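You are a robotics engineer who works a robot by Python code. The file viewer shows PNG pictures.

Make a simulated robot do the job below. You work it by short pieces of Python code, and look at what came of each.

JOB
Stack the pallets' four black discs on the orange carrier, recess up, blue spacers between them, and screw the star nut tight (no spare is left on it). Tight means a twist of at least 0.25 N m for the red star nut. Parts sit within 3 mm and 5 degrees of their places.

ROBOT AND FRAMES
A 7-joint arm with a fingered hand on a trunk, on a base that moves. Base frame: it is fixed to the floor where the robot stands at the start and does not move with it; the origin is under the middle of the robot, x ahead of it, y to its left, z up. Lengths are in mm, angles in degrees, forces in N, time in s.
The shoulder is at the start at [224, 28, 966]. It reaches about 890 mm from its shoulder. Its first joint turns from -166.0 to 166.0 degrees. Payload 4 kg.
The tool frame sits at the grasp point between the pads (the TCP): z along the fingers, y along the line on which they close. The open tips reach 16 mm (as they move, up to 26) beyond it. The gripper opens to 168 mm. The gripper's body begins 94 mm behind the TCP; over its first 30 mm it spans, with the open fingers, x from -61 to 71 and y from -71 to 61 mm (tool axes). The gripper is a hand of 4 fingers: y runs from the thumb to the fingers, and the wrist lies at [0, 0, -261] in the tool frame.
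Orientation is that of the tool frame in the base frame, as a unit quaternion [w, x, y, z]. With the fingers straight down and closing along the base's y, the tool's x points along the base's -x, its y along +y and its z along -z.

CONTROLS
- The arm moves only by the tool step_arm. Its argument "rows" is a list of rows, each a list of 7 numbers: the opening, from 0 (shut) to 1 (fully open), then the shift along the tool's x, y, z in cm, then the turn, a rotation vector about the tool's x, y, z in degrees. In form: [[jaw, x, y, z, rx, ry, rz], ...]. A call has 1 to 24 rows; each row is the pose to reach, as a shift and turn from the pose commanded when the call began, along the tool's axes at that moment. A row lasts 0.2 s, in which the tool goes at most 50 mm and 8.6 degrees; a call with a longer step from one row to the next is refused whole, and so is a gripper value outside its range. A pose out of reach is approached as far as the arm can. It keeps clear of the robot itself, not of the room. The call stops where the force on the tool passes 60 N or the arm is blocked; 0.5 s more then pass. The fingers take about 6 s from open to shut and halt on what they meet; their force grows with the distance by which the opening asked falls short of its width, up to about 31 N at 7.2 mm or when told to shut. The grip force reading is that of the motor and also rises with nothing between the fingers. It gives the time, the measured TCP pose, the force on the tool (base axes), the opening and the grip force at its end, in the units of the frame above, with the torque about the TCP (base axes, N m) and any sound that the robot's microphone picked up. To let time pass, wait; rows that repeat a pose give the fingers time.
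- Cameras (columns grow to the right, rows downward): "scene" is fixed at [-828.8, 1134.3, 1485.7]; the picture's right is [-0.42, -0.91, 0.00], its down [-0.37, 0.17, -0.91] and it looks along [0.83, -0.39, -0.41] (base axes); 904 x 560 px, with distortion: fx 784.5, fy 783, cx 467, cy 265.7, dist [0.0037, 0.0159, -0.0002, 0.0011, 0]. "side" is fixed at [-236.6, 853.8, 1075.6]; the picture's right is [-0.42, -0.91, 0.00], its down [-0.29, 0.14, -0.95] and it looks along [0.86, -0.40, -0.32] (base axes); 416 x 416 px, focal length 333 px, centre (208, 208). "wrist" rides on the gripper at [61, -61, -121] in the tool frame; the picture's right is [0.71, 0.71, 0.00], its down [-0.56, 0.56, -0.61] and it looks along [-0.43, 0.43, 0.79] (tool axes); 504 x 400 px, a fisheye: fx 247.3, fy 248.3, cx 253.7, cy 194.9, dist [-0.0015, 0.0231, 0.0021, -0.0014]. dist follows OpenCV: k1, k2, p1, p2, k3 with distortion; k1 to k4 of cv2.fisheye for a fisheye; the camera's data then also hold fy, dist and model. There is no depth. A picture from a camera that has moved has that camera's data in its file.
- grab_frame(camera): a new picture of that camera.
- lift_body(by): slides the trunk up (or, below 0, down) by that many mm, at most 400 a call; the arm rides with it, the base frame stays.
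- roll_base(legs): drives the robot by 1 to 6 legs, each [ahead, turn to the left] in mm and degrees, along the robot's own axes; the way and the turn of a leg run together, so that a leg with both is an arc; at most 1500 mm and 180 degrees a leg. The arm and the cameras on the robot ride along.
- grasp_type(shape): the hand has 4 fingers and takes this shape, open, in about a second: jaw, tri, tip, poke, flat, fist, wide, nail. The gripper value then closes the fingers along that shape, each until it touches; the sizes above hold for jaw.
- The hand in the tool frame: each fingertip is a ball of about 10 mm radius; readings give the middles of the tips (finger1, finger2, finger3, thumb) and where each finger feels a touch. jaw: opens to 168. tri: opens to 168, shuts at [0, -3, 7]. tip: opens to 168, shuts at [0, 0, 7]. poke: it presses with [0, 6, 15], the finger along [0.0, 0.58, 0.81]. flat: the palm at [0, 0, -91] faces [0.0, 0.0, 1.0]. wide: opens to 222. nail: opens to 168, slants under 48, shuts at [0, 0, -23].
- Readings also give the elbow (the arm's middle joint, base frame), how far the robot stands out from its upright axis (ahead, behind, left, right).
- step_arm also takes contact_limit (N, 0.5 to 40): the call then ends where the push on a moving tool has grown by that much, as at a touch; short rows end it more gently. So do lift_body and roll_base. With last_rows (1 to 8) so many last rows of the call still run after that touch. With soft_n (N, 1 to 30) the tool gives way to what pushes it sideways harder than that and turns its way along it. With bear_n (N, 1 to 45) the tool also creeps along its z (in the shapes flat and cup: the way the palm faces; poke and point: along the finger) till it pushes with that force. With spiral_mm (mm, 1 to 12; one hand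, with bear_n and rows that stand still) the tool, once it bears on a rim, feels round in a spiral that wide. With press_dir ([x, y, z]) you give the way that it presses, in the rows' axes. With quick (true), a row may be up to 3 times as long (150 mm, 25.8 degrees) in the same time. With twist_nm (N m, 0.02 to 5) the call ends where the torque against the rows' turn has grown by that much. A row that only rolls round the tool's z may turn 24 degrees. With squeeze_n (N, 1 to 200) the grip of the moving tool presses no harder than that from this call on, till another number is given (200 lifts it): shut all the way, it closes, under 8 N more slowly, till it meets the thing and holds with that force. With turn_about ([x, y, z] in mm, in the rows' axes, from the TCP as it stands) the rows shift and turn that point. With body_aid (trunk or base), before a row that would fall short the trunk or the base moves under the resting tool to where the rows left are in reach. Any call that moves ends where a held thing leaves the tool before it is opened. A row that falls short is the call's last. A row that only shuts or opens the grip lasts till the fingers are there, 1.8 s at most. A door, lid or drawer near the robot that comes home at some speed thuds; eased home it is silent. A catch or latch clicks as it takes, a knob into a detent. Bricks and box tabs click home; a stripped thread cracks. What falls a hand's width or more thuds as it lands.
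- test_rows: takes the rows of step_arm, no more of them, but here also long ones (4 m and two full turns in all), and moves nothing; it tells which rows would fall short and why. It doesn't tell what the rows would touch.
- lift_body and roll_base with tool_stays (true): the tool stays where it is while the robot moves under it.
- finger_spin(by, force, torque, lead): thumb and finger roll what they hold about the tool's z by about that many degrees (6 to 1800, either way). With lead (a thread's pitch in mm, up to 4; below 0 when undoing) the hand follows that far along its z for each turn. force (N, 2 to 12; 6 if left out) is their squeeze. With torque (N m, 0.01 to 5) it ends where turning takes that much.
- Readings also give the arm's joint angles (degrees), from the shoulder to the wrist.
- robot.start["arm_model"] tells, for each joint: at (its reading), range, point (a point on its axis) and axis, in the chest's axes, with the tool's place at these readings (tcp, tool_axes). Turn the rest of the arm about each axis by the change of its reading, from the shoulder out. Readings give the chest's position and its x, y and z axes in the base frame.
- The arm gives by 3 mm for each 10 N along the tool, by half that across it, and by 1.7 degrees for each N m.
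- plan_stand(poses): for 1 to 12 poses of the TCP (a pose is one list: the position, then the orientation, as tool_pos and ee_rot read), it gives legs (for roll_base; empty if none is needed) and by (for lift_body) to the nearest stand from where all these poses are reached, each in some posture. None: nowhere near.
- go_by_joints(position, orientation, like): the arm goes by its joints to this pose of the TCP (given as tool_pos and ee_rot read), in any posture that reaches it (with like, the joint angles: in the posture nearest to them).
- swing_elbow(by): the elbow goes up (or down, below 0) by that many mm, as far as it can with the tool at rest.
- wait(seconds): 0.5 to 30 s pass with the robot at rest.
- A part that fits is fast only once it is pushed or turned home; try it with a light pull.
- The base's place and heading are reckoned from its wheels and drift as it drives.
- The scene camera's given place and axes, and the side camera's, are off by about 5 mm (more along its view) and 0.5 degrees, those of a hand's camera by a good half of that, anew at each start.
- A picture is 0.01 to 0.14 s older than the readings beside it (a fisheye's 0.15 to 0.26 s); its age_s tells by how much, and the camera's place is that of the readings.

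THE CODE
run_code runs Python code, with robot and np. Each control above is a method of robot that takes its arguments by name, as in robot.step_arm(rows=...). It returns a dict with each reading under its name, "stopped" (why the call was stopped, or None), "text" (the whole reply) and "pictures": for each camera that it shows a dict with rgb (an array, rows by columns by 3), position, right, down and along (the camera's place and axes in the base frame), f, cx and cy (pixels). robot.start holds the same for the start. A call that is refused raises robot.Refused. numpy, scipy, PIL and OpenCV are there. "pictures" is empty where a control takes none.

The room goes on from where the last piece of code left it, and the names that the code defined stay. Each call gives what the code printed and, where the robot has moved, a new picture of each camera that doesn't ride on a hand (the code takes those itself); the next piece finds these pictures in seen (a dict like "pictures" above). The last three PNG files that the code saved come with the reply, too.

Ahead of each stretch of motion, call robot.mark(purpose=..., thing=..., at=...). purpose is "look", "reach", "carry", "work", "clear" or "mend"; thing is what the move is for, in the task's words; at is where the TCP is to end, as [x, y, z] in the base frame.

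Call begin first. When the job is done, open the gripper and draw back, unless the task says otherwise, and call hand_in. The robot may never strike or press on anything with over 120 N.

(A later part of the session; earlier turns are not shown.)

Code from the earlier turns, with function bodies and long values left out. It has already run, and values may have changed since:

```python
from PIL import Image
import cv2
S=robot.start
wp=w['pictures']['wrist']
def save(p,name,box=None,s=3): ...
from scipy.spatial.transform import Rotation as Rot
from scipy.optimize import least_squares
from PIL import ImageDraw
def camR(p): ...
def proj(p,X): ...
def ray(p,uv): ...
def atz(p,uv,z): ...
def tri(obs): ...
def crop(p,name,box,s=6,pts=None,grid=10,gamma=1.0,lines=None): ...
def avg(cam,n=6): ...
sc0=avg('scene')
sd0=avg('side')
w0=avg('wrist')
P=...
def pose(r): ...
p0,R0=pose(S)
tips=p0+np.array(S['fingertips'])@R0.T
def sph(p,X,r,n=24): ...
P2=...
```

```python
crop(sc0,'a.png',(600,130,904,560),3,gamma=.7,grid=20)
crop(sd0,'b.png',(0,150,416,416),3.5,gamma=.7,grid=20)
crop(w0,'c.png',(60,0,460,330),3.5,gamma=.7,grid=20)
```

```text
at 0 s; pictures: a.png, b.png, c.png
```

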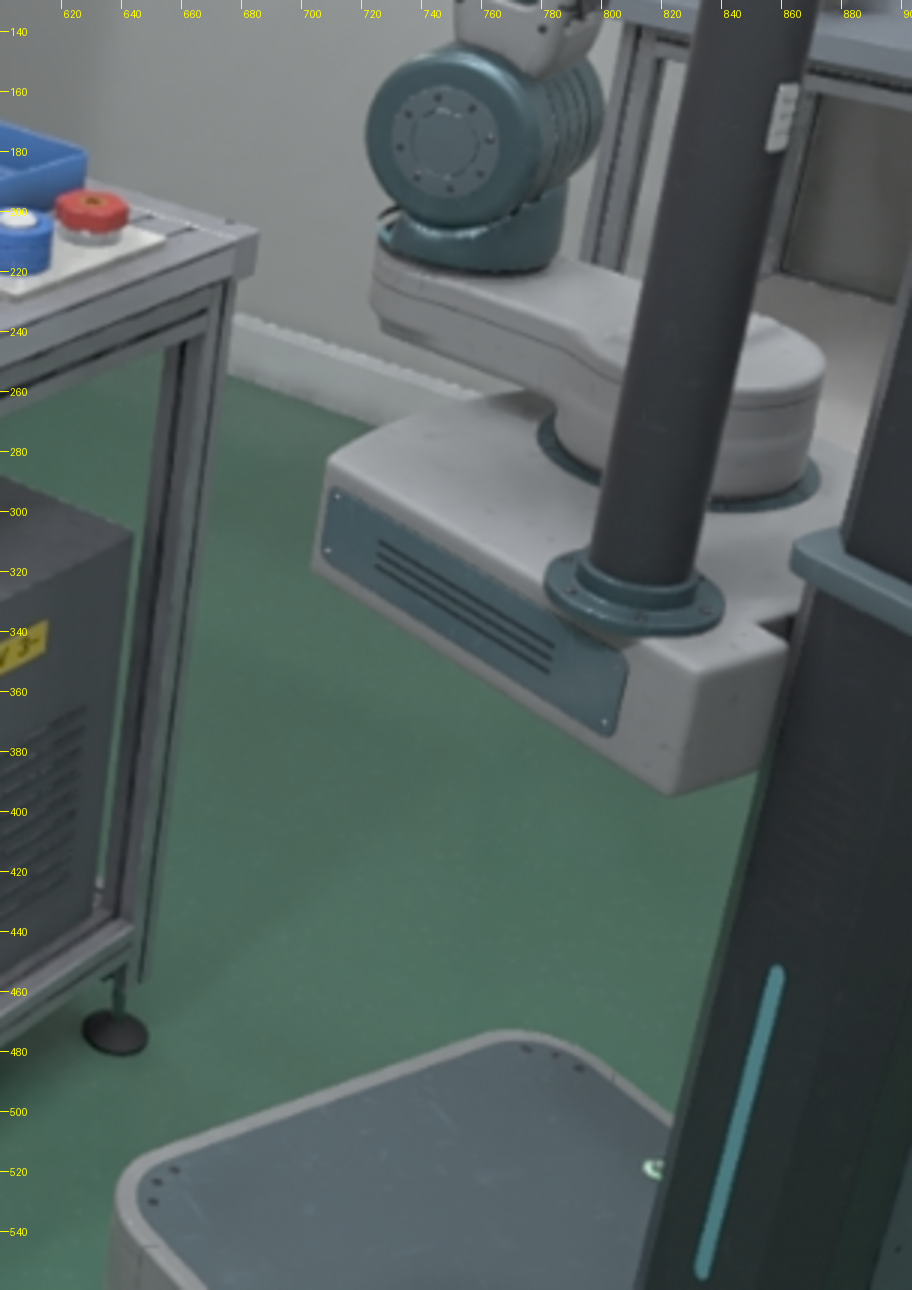

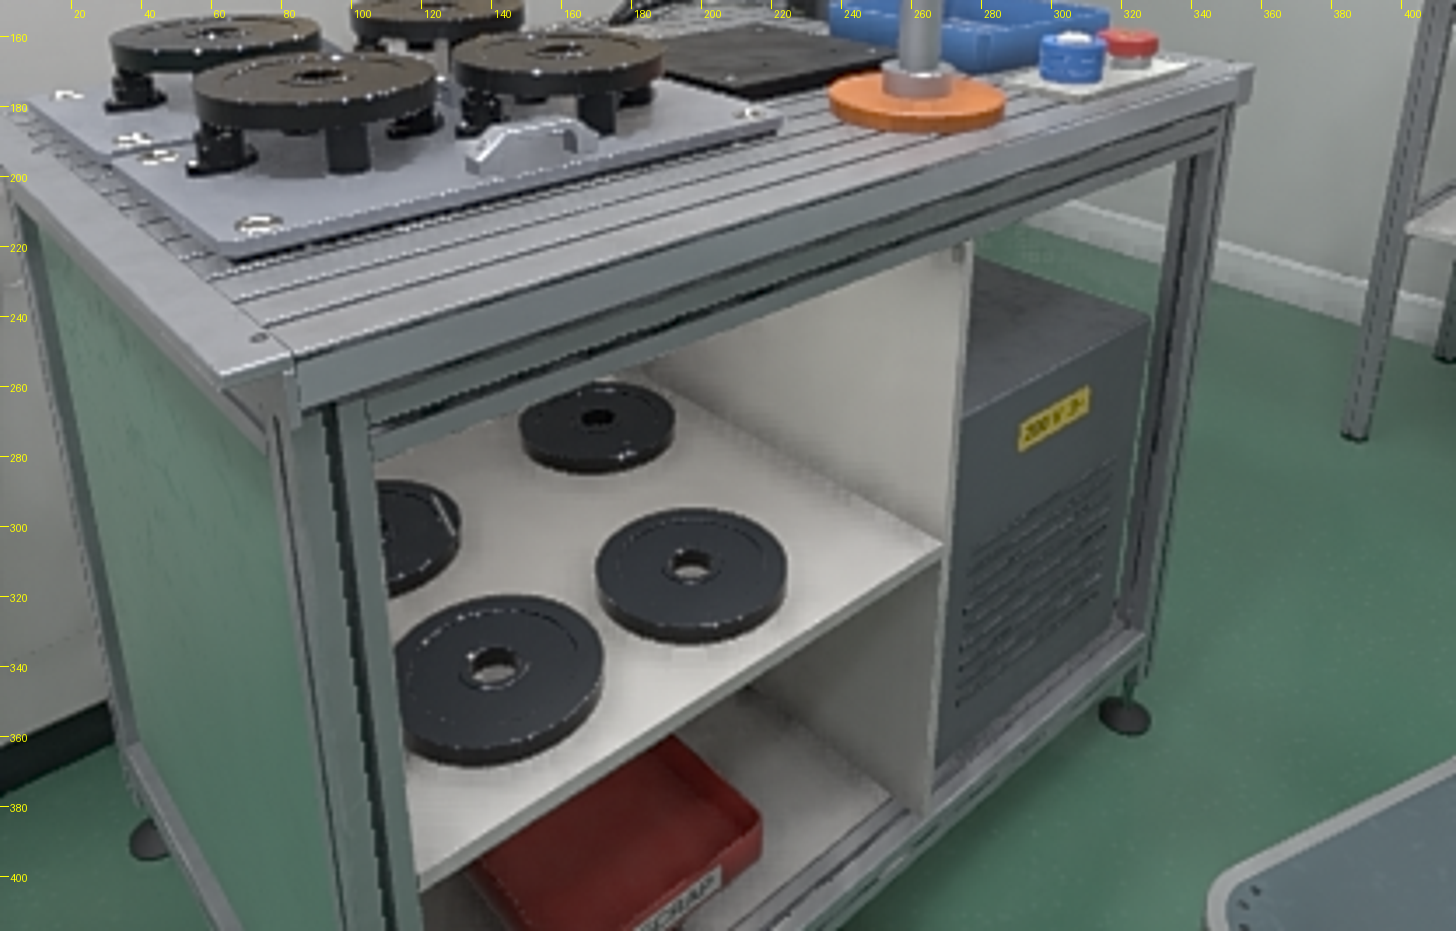

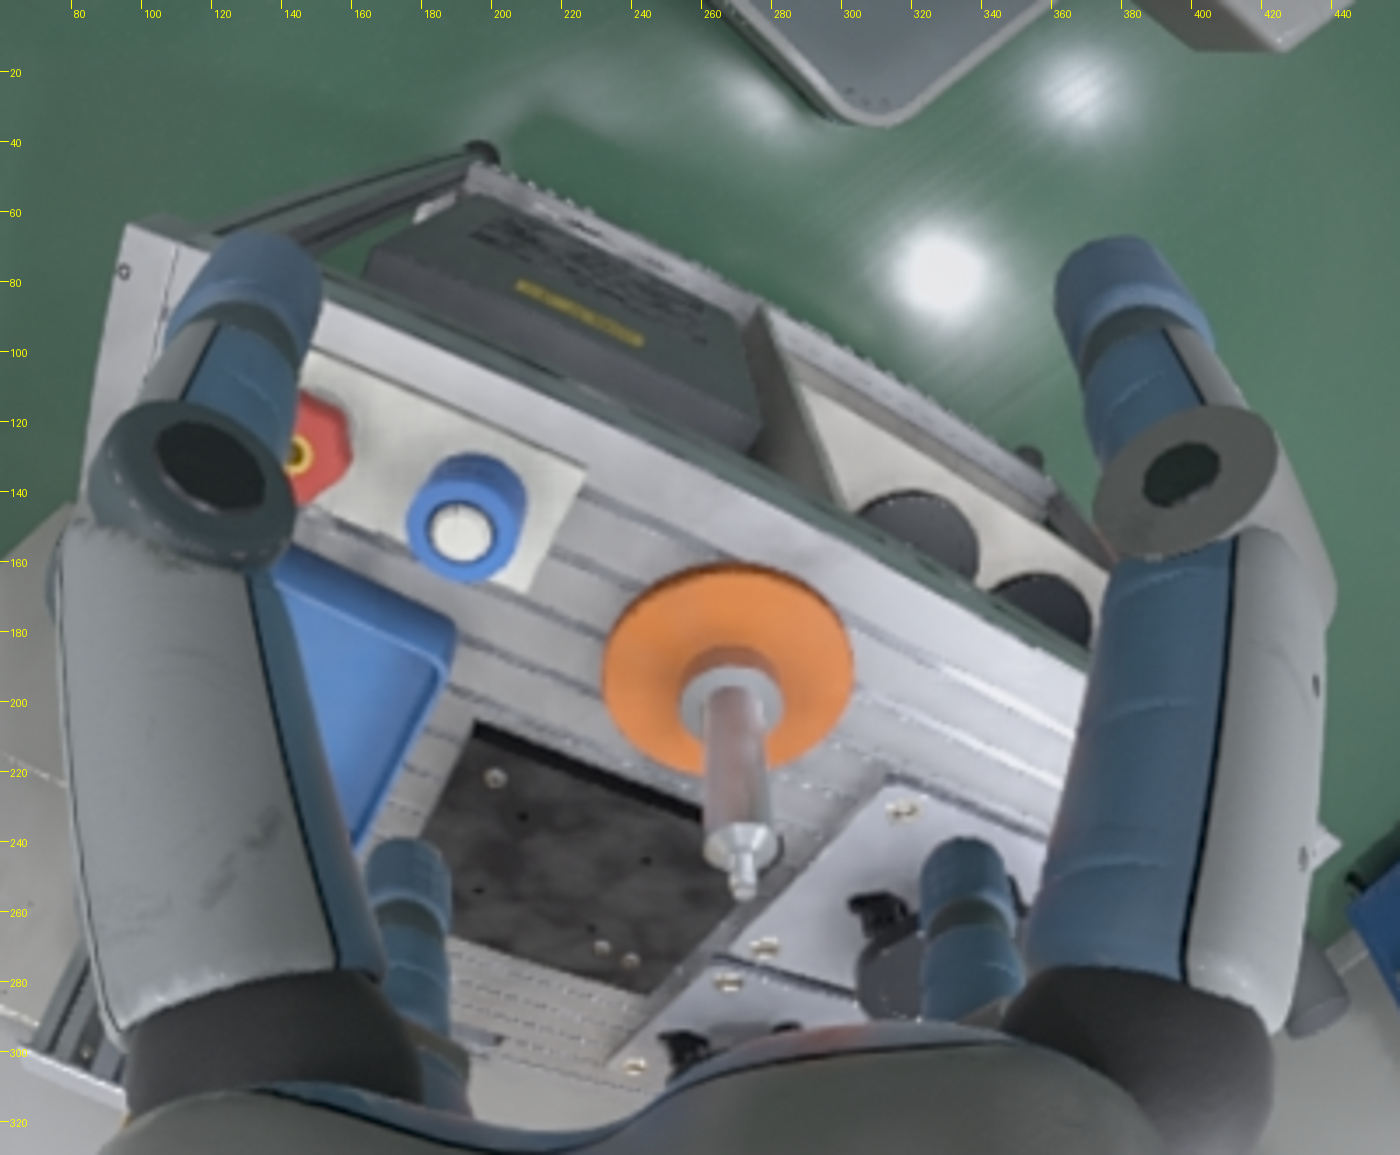

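```python
CC={'scene':np.zeros(6),'side':np.zeros(6),'wrist':np.zeros(6)}
def kind(p): return 'wrist' if p.get('model')=='fisheye' else ('scene' if p.get('model')=='radial' else 'side')
def cor(p,c=None):
    c=CC[kind(p)] if c is None else c
    q=dict(p); R=camR(p); q['position']=np.array(p['position'],float)+R@c[:3]
    R=R@Rot.from_rotvec(np.radians(c[3:])).as_matrix(); q['right'],q['down'],q['along']=R.T; return q
L={}; L.update(P); L.update(P2); del L['orange']
L['tscrewR']=[(sc0,(676.3,203.4)),(w0,(95,77))]
L['tscrewL']=[(sc0,(335.3,333)),(sd0,(73.5,246))]
L['foot']=[(sc0,(638,473.5)),(sd0,(321,354.3)),(w0,(197,44))]
L['label']=[(sc0,(599.5,350.3)),(sd0,(300.7,269.3)),(w0,(225.3,89))]
L['scr2']=[(sc0,(434.7,202.8)),(w0,(239.8,273.6))]
L['scr3']=[(sc0,(444.8,200.9)),(w0,(231.4,269.9))]
L['bushA2']=[(w0,(278,270.2))]; L['bushC1']=[(w0,(267.6,280))]; L['bushC2']=[(w0,(241,304.3))]
K=[(sc0,tips[0],(686.9,121.7),.7),(sc0,tips[1],(617.5,115.7),.7),(sc0,tips[2],(629.2,101.7),.7),(sc0,tips[3],(693.2,106.8),.7),
(sd0,tips[0],(387.1,73.7),.7),(sd0,tips[1],(327.3,74.8),.7),(sd0,tips[2],(328,77.6),.7),(sd0,tips[3],(379.8,77.4),.7),
(w0,tips[0],(378.5,84),2),(w0,tips[1],(334.7,250.8),2),(w0,tips[2],(175.6,251),2),(w0,tips[3],(132.8,83.5),2)]
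same=[['A','B','C','D'],['bush1','bush2','bush3','bush4','bush5','bushA2','bushC1','bushC2'],['tscrewR','tscrewL'],['screw','scr2','scr3'],['plateC','plateL']]
def bundle(L,K,same,verbose=True):
    names=list(L); X0=[tri(L[k])[0] if len(L[k])>1 else atz(*L[k][0],846) for k in names]
    def un(x): return {'scene':x[:6],'side':x[6:12],'wrist':x[12:18]},dict(zip(names,x[18:].reshape(-1,3)))
    def f(x):
        C,X=un(x); r=[C['scene']/[4,4,8,.35,.35,.35],C['side']/[4,4,8,.35,.35,.35],C['wrist']/[2.5,2.5,4,.25,.25,.25]]
        cache={}
        def cp(p):
            if id(p) not in cache: cache[id(p)]=cor(p,C[kind(p)])
            return cache[id(p)]
        for k in names:
            for p,uv in L[k]: r.append((proj(cp(p),X[k])[0]-uv)/.35)
        for p,Y,uv,s in K: r.append((proj(cp(p),Y)[0]-uv)/s)
        for g in same: r.append([(X[k][2]-X[g[0]][2])/.2 for k in g[1:]])
        return np.concatenate(r)
    s=least_squares(f,np.r_[np.zeros(18),np.ravel(X0)],loss='soft_l1')
    C,X=un(s.x); sd=np.sqrt(np.diag(np.linalg.inv(s.jac.T@s.jac))); SC,SX=un(sd)
    if verbose:
        for k in C: print(k,C[k],SC[k])
        for k in names: print(k,X[k],SX[k],np.ravel([proj(cor(p,C[kind(p)]),X[k])[0]-uv for p,uv in L[k]]))
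        print(np.array([proj(cor(p,C[kind(p)]),Y)[0]-uv for p,Y,uv,s in K]).T)
    return C,X
CC,X=bundle(L,K,same)
```

```text
scene [ 1.41  0.23  1.22  0.09  0.19 -0.13] [3.51 3.   6.25 0.11 0.12 0.13]
side [3.62 0.02 4.43 0.07 0.28 0.01] [2.78 2.06 3.59 0.13 0.15 0.12]
wrist [-0.51 -3.67 -1.2  -0.03  0.06  0.23] [0.95 0.92 1.08 0.15 0.21 0.19]
tip [576.72 291.08 998.64] [1.3  1.2  1.12] [ 0.26  0.29 -0.19 -0.13 -0.02  0.12]
peg [589.66 112.84 877.71] [1.5  1.15 1.46] [ 0.18 -0.06 -0.05  0.19  0.02  0.1 ]
nut [617.59  21.84 868.97] [1.79 1.39 1.59] [-0.07  0.04 -0.02 -0.11 -0.01 -0.06]
plateC [538.18 144.81 837.07] [1.39 1.19 1.51] [ 0.04 -0.13  0.37  0.24  0.03  0.24]
plateL [617.27 169.19 837.08] [1.76 1.34 1.52] [-0.3  -0.07 -0.03 -0.3 ]
screw [735.52 239.43 847.83] [2.22 1.46 1.81] [ 0.15  0.06 -0.53  0.13 -0.04 -0.07]
A [619.65 592.17 900.21] [4.36 2.41 1.84] [-0.05  0.09  0.06 -0.2 ]
B [601.17 771.36 900.22] [4.62 2.67 1.84] [-0.06 -0.02  0.07  0.11]
C [870.36 631.97 900.2 ] [5.75 2.79 1.84] [-0.04  0.07  0.06 -0.16]
D [811.46 824.7  900.21] [5.99 3.09 1.84] [-0.17  0.17  0.25 -0.19]
bush1 [566.7  456.75 846.61] [1.83 1.7  1.66] [-0.01 -0.02  0.04  0.42 -0.04  0.05]
bush2 [455.54 826.14 846.58] [3.12 2.78 1.67] [ 0.34 -0.   -0.42 -0.19]
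bush3 [630.84 877.69 846.62] [3.95 3.04 1.67] [-0.01 -0.1   0.01  0.22]
bush4 [685.99 894.5  846.6 ] [4.25 3.15 1.67] [ 0.07 -0.06 -0.09  0.03]
bush5 [860.92 946.54 846.61] [5.5  3.54 1.67] [ 0.08 -0.16 -0.11  0.23]
tscrewR [ 617.   -119.74  830.54] [2.34 2.23 2.01] [-0.14 -0.12 -0.   -0.12]
tscrewL [329.16 836.36 830.55] [4.53 2.7  2.02] [-0.15  0.23  0.15 -0.16]
foot [609.81 -92.26   8.88] [4.43 4.32 6.59] [ 0.17  0.22  0.06 -0.33  0.06  1.16]
label [561.32 115.96 497.28] [2.47 2.19 3.11] [-0.36 -0.11  0.03  0.03 -0.02 -0.69]
scr2 [824.8  441.83 847.83] [2.8  1.95 1.82] [-0.02 -0.02 -0.   -0.05]
scr3 [828.27 413.47 847.81] [2.8  1.9  1.82] [ 0.07 -0.18  0.09  0.08]
bushA2 [738.91 508.58 846.61] [2.74 2.65 1.67] [0. 0.]
bushC1 [794.16 525.24 846.61] [3.07 2.84 1.67] [0. 0.]
bushC2 [968.44 578.39 846.61] [4.38 3.6  1.67] [ 0. -0.]
[[-0.35  0.62  0.13 -0.27 -0.2   0.13  0.63  0.16  0.03  0.38  0.46 -0.83]
 [-0.35 -0.23  0.2   0.19  0.47  0.15 -0.18 -0.39  0.03 -1.63 -1.44  0.99]]
at 0 s; pictures: none, as the robot has not moved
```

```python
th=np.radians(16.75); nn=np.array([np.cos(th),np.sin(th),0]); tt=np.array([-np.sin(th),np.cos(th),0])
for k in X: print(k,round(X[k]@nn,1),round(X[k]@tt,1),round(X[k][2],1))
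sc,sd,wc=cor(sc0),cor(sd0),cor(w0)
for nm,p,uv in [('cornerR',sc,(686,206.5)),('cornerR',wc,(95.8,63.8)),('cornerL',sd,(62,256.5)),('edge',sd,(83,251.5)),('edge',wc,(260,134))]:
    Y=atz(p,uv,830.5); print(nm,Y@nn,Y@tt)
print('basecorner',tri([(sc,(639,524)),(sd,(344.5,406)),(wc,(310,35))]))
print('chest',tri([(sc,(823,394)),(wc,(401,13))]),tri([(sc,(830,353)),(wc,(426,14))]))
def circ(c,r,z,n=60):
    t=np.linspace(0,2*np.pi,n,endpoint=False); return np.stack([c[0]+r*np.cos(t),c[1]+r*np.sin(t),np.full(n,z)],1)
c=X['tip']; g=X['peg']; u=X['nut']
M=np.vstack([circ(c,70,843),circ(c,70,831),circ(c,27.5,861),circ(c,16,972),circ(c,5,998,12),circ(g,27,873),circ(g,27,837),circ(g,17,873),circ(u,27,869),circ(u,24,837)])
crop(sc0,'a.png',(495,150,665,260),8,pts=proj(sc,M))
crop(w0,'b.png',(125,85,335,290),6,pts=proj(wc,M))
M=np.vstack([circ(X[k],r,z) for k in 'ABCD' for r,z in [(80,900),(80,880),(16.5,900)]])
crop(sd0,'c.png',(0,135,230,230),7,gamma=0.6,pts=proj(sd,M))
```

```text
tip 636.1 112.5 998.6
peg 597.2 -61.9 877.7
nut 597.7 -157.1 869.0
plateC 557.1 -16.4 837.1
plateL 639.8 -15.9 837.1
screw 773.3 17.3 847.8
A 764.0 388.5 900.2
B 798.0 565.4 900.2
C 1015.6 354.3 900.2
D 1014.7 555.8 900.2
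bush1 674.3 274.0 846.6
bush2 674.3 659.8 846.6
bush3 857.0 658.6 846.6
bush4 914.7 658.8 846.6
bush5 1097.2 658.3 846.6
tscrewR 556.3 -292.5 830.5
tscrewL 556.2 706.0 830.6
foot 557.4 -264.1 8.9
label 570.9 -50.7 497.3
scr2 917.1 185.4 847.8
scr3 912.3 157.2 847.8
bushA2 854.1 274.0 846.6
bushC1 911.8 274.1 846.6
bushC2 1094.0 274.8 846.6
cornerR 526.6699421025778 -290.70008839420774
cornerR 531.7171553607276 -297.01061363626985
cornerL 529.2617147273216 734.8858485368868
edge 524.5436605199304 702.8145988235827
edge 532.2283261128838 37.64483962659719
basecorner (array([232.74, 210.86, 255.57]), [array([ 0.05, -1.58]), array([-0.09,  1.41]), array([-0.09, -0.12])])
chest (array([ 18.42, 159.66, 715.82]), [array([-62.76,  -4.27]), array([ 10.12, -42.43])]) (array([ 12.9 , 167.5 , 798.84]), [array([-63.35,  -1.47]), array([ 12.91, -46.67])])
at 0 s; pictures: a.png, b.png, c.png
```

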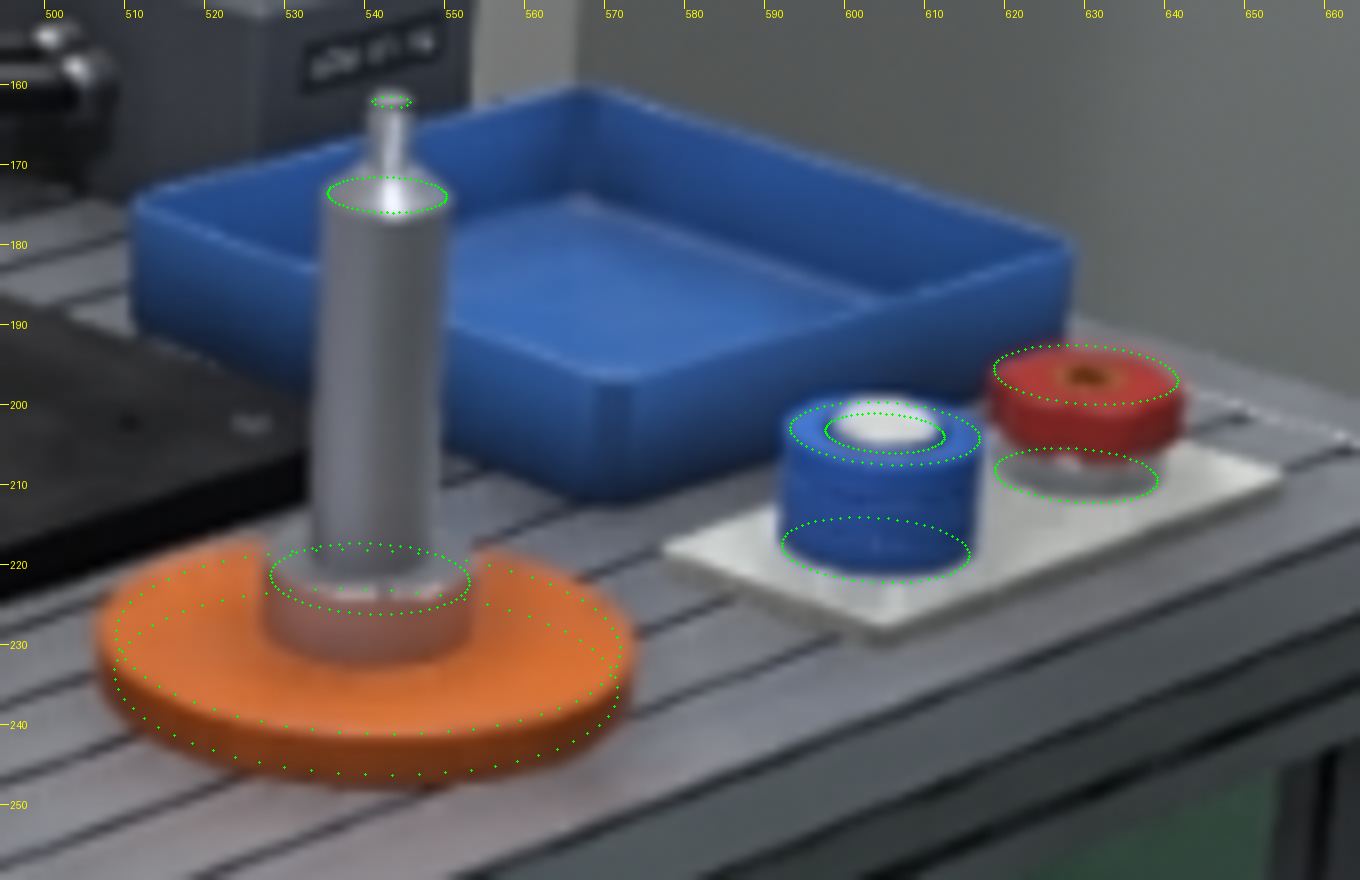

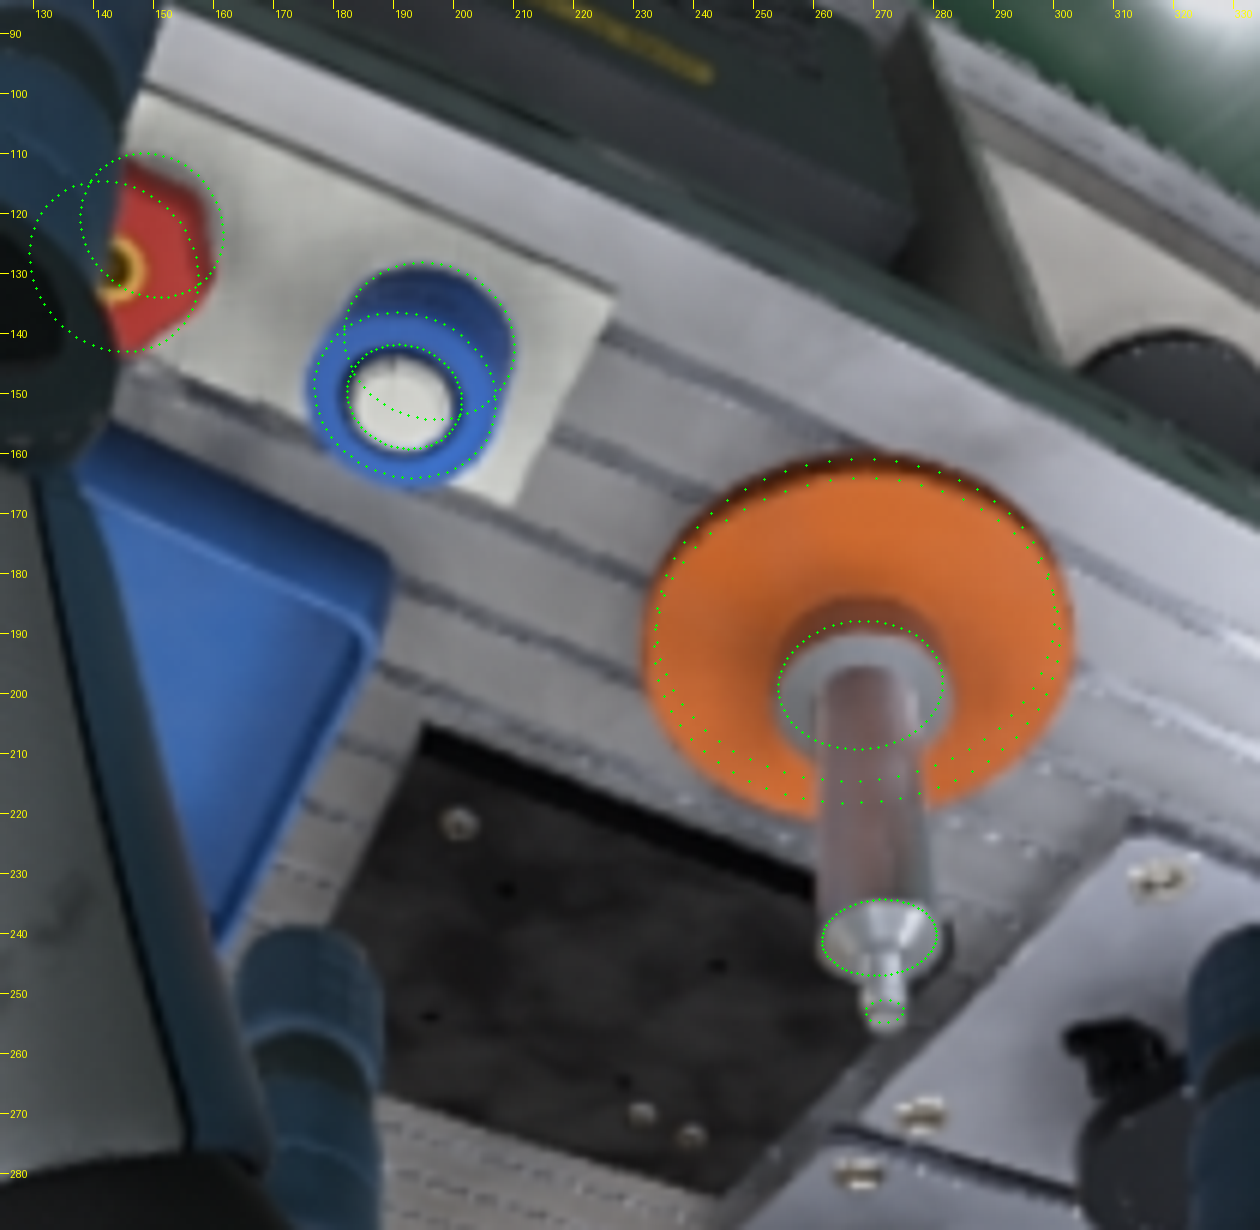

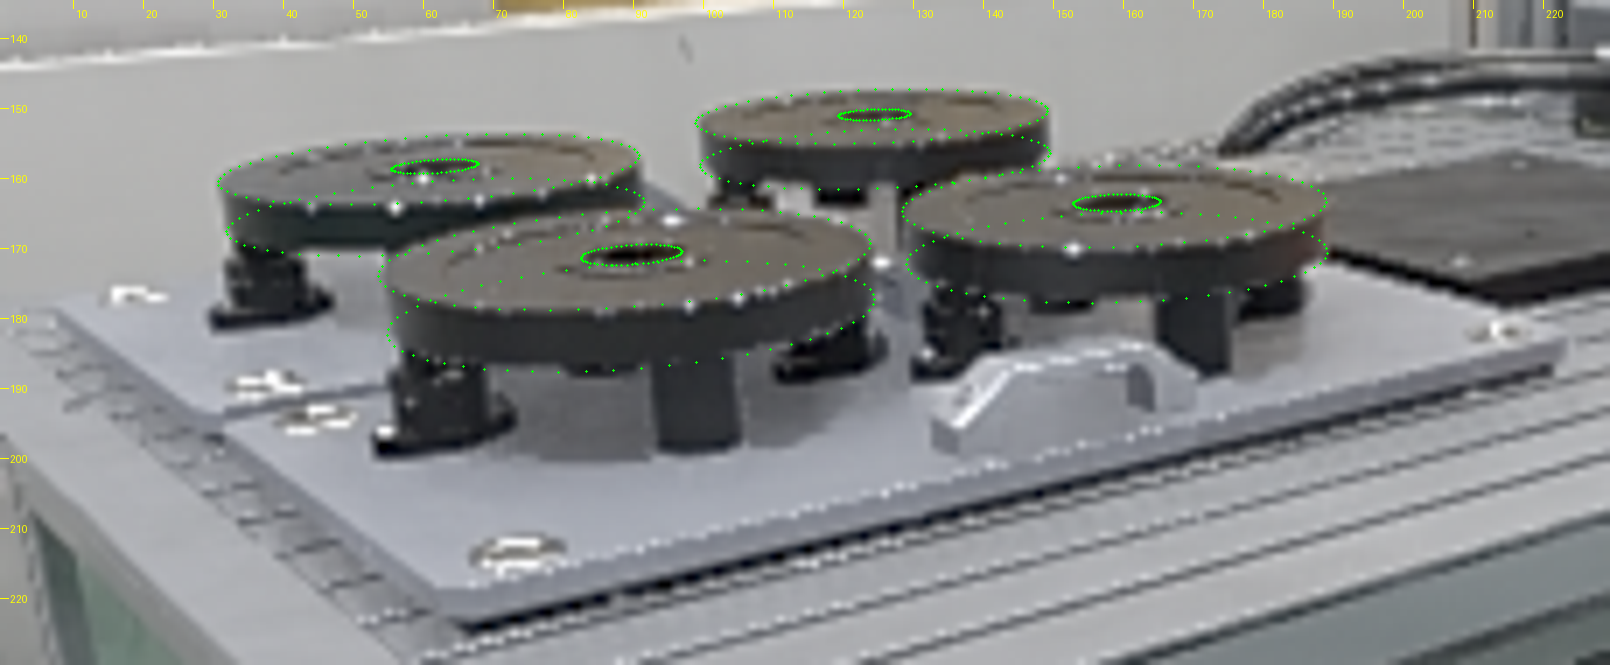

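```python
def nt(Y): return np.array([Y@nn,Y@tt,Y[2]])
for nm,p,uv in [('hL',sc,(384,273)),('hL',sd,(135,199)),('hR',sd,(169,193)),('clampB',sc,(288,273)),('clampA',sc,(373,254.5)),('clampD',sc,(240,240)),('clampC',sc,(321,218)),('clampB2',sd,(124,185)),('postB',sc,(339.8,270)),('postA',sc,(421,251))]:
    print(nm,nt(atz(p,uv,845.5)))
for z in (870,875,880,885): print(z,nt(atz(sc,(400,252.5),z)),nt(atz(sd,(153,185),z)),nt(atz(sc,(341,218.5),z)))
def Rz(yaw): return Rot.from_euler('z',yaw,degrees=True).as_matrix()@np.diag([-1.,1,-1])
def quat(R): q=Rot.from_matrix(R).as_quat(); return [float(q[3]),float(q[0]),float(q[1]),float(q[2])]
def PP(k,z,yaw): return [float(X[k][0]),float(X[k][1]),z]+quat(Rz(yaw))
for sel in (['A','B','C','D','tip','peg','nut'],['A','B','tip','peg'],['C'],['D'],['C','D']):
    r=robot.plan_stand(poses=[PP(k,1020 if k=='tip' else 886,60) for k in sel]); print(sel,r['text'])
for z in (245,255,265): print(z,[atz(sc,uv,z) for uv in [(700,492),(765,473),(660,556),(815,494)]])
print([atz(wc,uv,255) for uv in [(280,17),(340,14)]])
```

```text
hL [673.65 515.83 845.5 ]
hL [681.01 514.01 845.5 ]
hR [669.41 426.03 845.5 ]
clampB [797.23 655.9  845.5 ]
clampA [762.23 478.59 845.5 ]
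clampD [1014.61  646.27  845.5 ]
clampC [1014.48  444.13  845.5 ]
clampB2 [812.09 471.14 845.5 ]
postB [742.48 572.49 845.5 ]
postA [711.37 393.13 845.5 ]
870 [687.88 464.84 870.  ] [681.26 463.21 870.  ] [925.93 446.38 870.  ]
875 [678.49 471.82 875.  ] [665.07 473.42 875.  ] [914.6  453.51 875.  ]
880 [669.1 478.8 880. ] [648.88 483.64 880.  ] [903.28 460.64 880.  ]
885 [659.72 485.78 885.  ] [632.69 493.85 885.  ] [891.95 467.77 885.  ]
['A', 'B', 'C', 'D', 'tip', 'peg', 'nut'] legs: None
by: None
['A', 'B', 'tip', 'peg'] legs: [[0.0, 78.7], [382.4, 0.0], [0.0, -78.7]]
by: 0.0
['C'] legs: [[0.0, 68.2], [403.9, 0.0], [0.0, -53.2]]
by: 0.0
['D'] legs: [[0.0, 72.6], [1257.2, 0.0], [0.0, -72.6]]
by: 0.0
['C', 'D'] legs: [[0.0, 72.6], [1257.2, 0.0], [0.0, -132.6]]
by: 0.0
245 [array([264.87,  11.71, 245.  ]), array([ 253.32, -177.69,  245.  ]), array([141.09, 223.54, 245.  ]), array([ 147.31, -227.97,  245.  ])]
255 [array([256.05,  20.75, 255.  ]), array([ 244.6 , -167.13,  255.  ]), array([133.27, 230.87, 255.  ]), array([ 139.44, -216.99,  255.  ])]
265 [array([247.24,  29.79, 265.  ]), array([ 235.87, -156.56,  265.  ]), array([125.46, 238.2 , 265.  ]), array([ 131.57, -206.02,  265.  ])]
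[array([269.95,  84.88, 255.  ]), array([ 84.65, 222.56, 255.  ])]
at 0 s; pictures: scene, side
```

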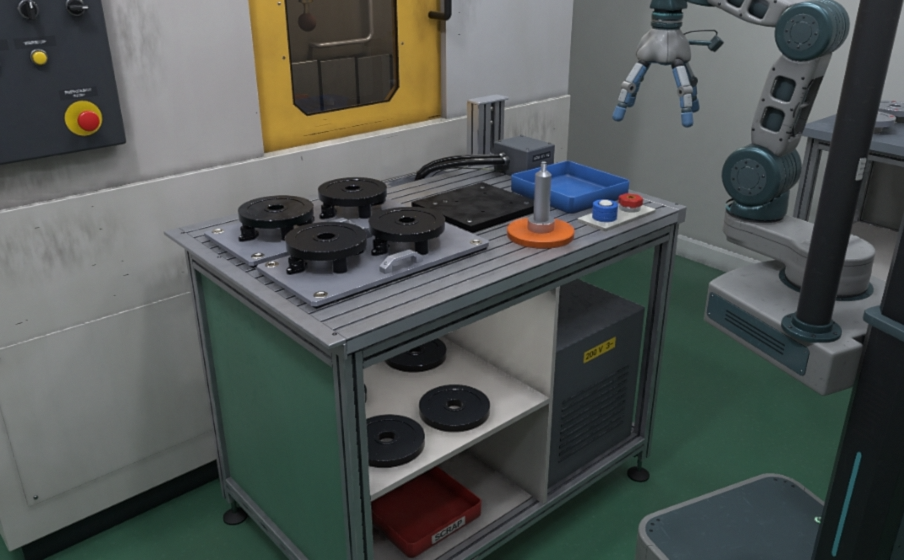

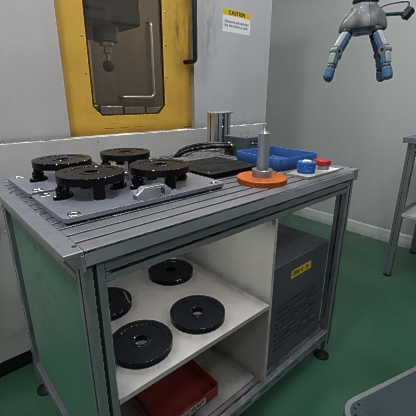

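```python
from scipy.optimize import fsolve
R2=120.
h,s=fsolve(lambda v:[v[1]*np.cos(v[0])+R2*np.sin(v[0])-230, v[1]*np.sin(v[0])+R2*(1-np.cos(v[0]))-452],[1.2,380])
legs=[[0,float(np.degrees(h)+16.75)],[float(s),0],[float(R2*h),float(-np.degrees(h))]]
print(legs)
b=230*nn+452*tt
end=b+439.5*nn+113.4*tt+[0,0,1182]
robot.mark(purpose='reach',thing='black discs on the pallets',at=[float(v) for v in end])
r=robot.lift_body(by=55); print(r['text'])
r=robot.roll_base(legs=legs); print(r['text'])
last=r
w1=avg('wrist',4)
crop(w1,'w.png',(0,0,504,400),3,gamma=.8,grid=20,pts=proj(cor(w1),np.array(list(X.values()))))
```

```text
[[0, 89.32121484191536], [385.64750744688797, 0], [151.99279693963192, -72.57121484191536]]
t: 1.3
tool_pos: [439.7, 115.6, 1181.6]
ee_rot: [0.0, 0.0, 1.0, 0.0]
force: [0.3, 0.2, 0.6]
moment: [0.01, -0.02, -0.02]
finger_gap: 168.0
grasp_force: 0.0
shape: jaw
fingertips: [[93.3, 0.3, 7.1], [-0.1, 93.3, 6.6], [-92.2, 0.1, 6.5], [-0.5, -93.3, 7.3]]
joint angles: [-9.6, -12.1, -17.5, 98.6, 0.0, 98.9, -68.2]
elbow: [179.9, 10.9, 1363.4]
trunk travel left (down, up): [-585.0, 5.0]
robot x, y, heading: [-0.0, -1.1, 0.2]
stands out: [545.0, 255.0, 267.0, 267.0]
chest position: [-0.1, 0.4, 1101.7]
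chest axes: [[1.0, 0.0, -0.0001], [0.0, 1.0, -0.0001], [0.0001, 0.0001, 1.0]]
t: 10.7
tool_pos: [491.7, 727.7, 1181.6]
ee_rot: [0.0, -0.131, 0.991, 0.001]
force: [-0.3, 0.5, -0.6]
moment: [-0.02, -0.04, 0.0]
finger_gap: 168.0
grasp_force: 0.1
shape: jaw
fingertips: [[93.3, 0.3, 7.1], [-0.1, 93.3, 6.6], [-92.2, 0.1, 6.5], [-0.5, -93.3, 7.3]]
joint angles: [-9.5, -12.2, -17.6, 98.6, 0.0, 99.0, -68.3]
elbow: [266.8, 562.0, 1362.7]
trunk travel left (down, up): [-585.0, 5.0]
robot x, y, heading: [94.1, 506.9, 15.0]
stands out: [544.0, 260.0, 267.0, 267.0]
chest position: [95.5, 505.0, 1100.7]
chest axes: [[0.9659, 0.259, 0.0], [-0.259, 0.9659, -0.0002], [-0.0001, 0.0002, 1.0]]
wrist std 3.5639778848296193
at 11 s; pictures: scene, side, w.png
```

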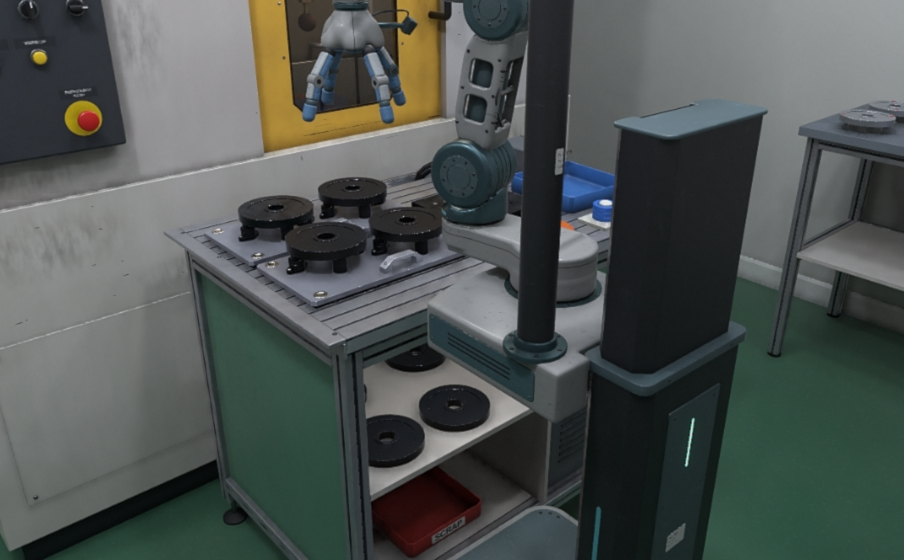

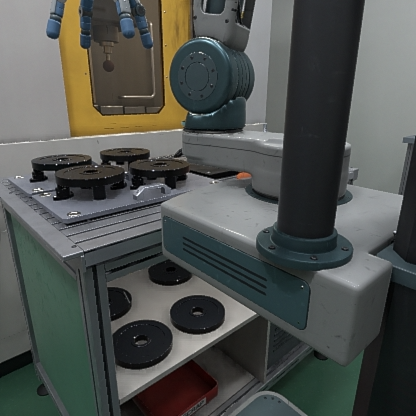

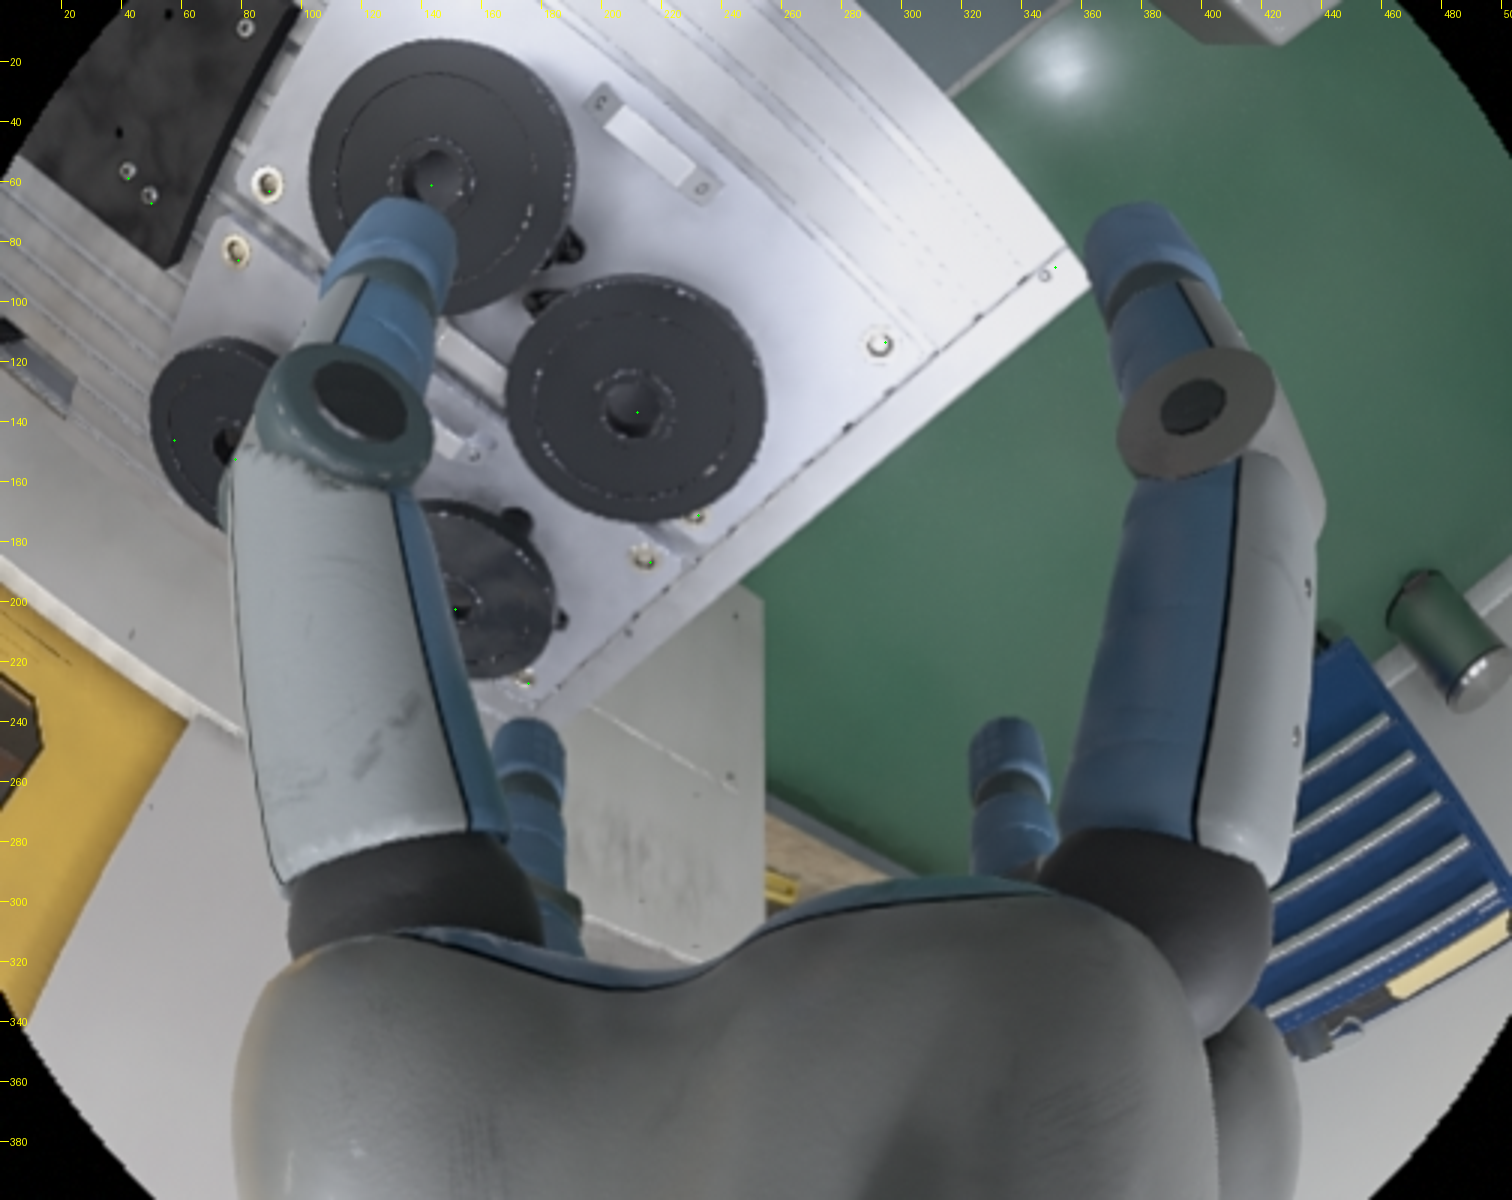

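```python
sc1=avg('scene',3); sd1=avg('side',3)
crop(w1,'a.png',(30,0,200,120),8,gamma=.8)
crop(w1,'b.png',(135,70,375,240),6,gamma=.8)
p1,R1=pose(last); tips1=p1+np.array(last['fingertips'])@R1.T
# table lower front rail and base front, drawn
def line(a,b,n=30): return np.linspace(a,b,n)
def W(n,t,z): return n*nn+t*tt+np.array([0,0,z])
hb=np.radians(15); fb=np.array([np.cos(hb),np.sin(hb),0]); lb=np.array([-np.sin(hb),np.cos(hb),0]); b=np.array([94.6,506,0])
M=np.vstack([line(W(537,-280,60),W(537,700,60),60),line(W(537,-280,100),W(537,700,100),60),line(W(528,-280,830),W(528,700,830),60),line(b+260*fb-170*lb+[0,0,245],b+260*fb+170*lb+[0,0,245])])
crop(sc1,'c.png',(300,260,680,560),4,gamma=.7,grid=20,pts=proj(cor(sc1),M))
```

```text
scene std 0.5376198288151295
side std 0.5378754183838622
at 11 s; pictures: a.png, b.png, c.png
```

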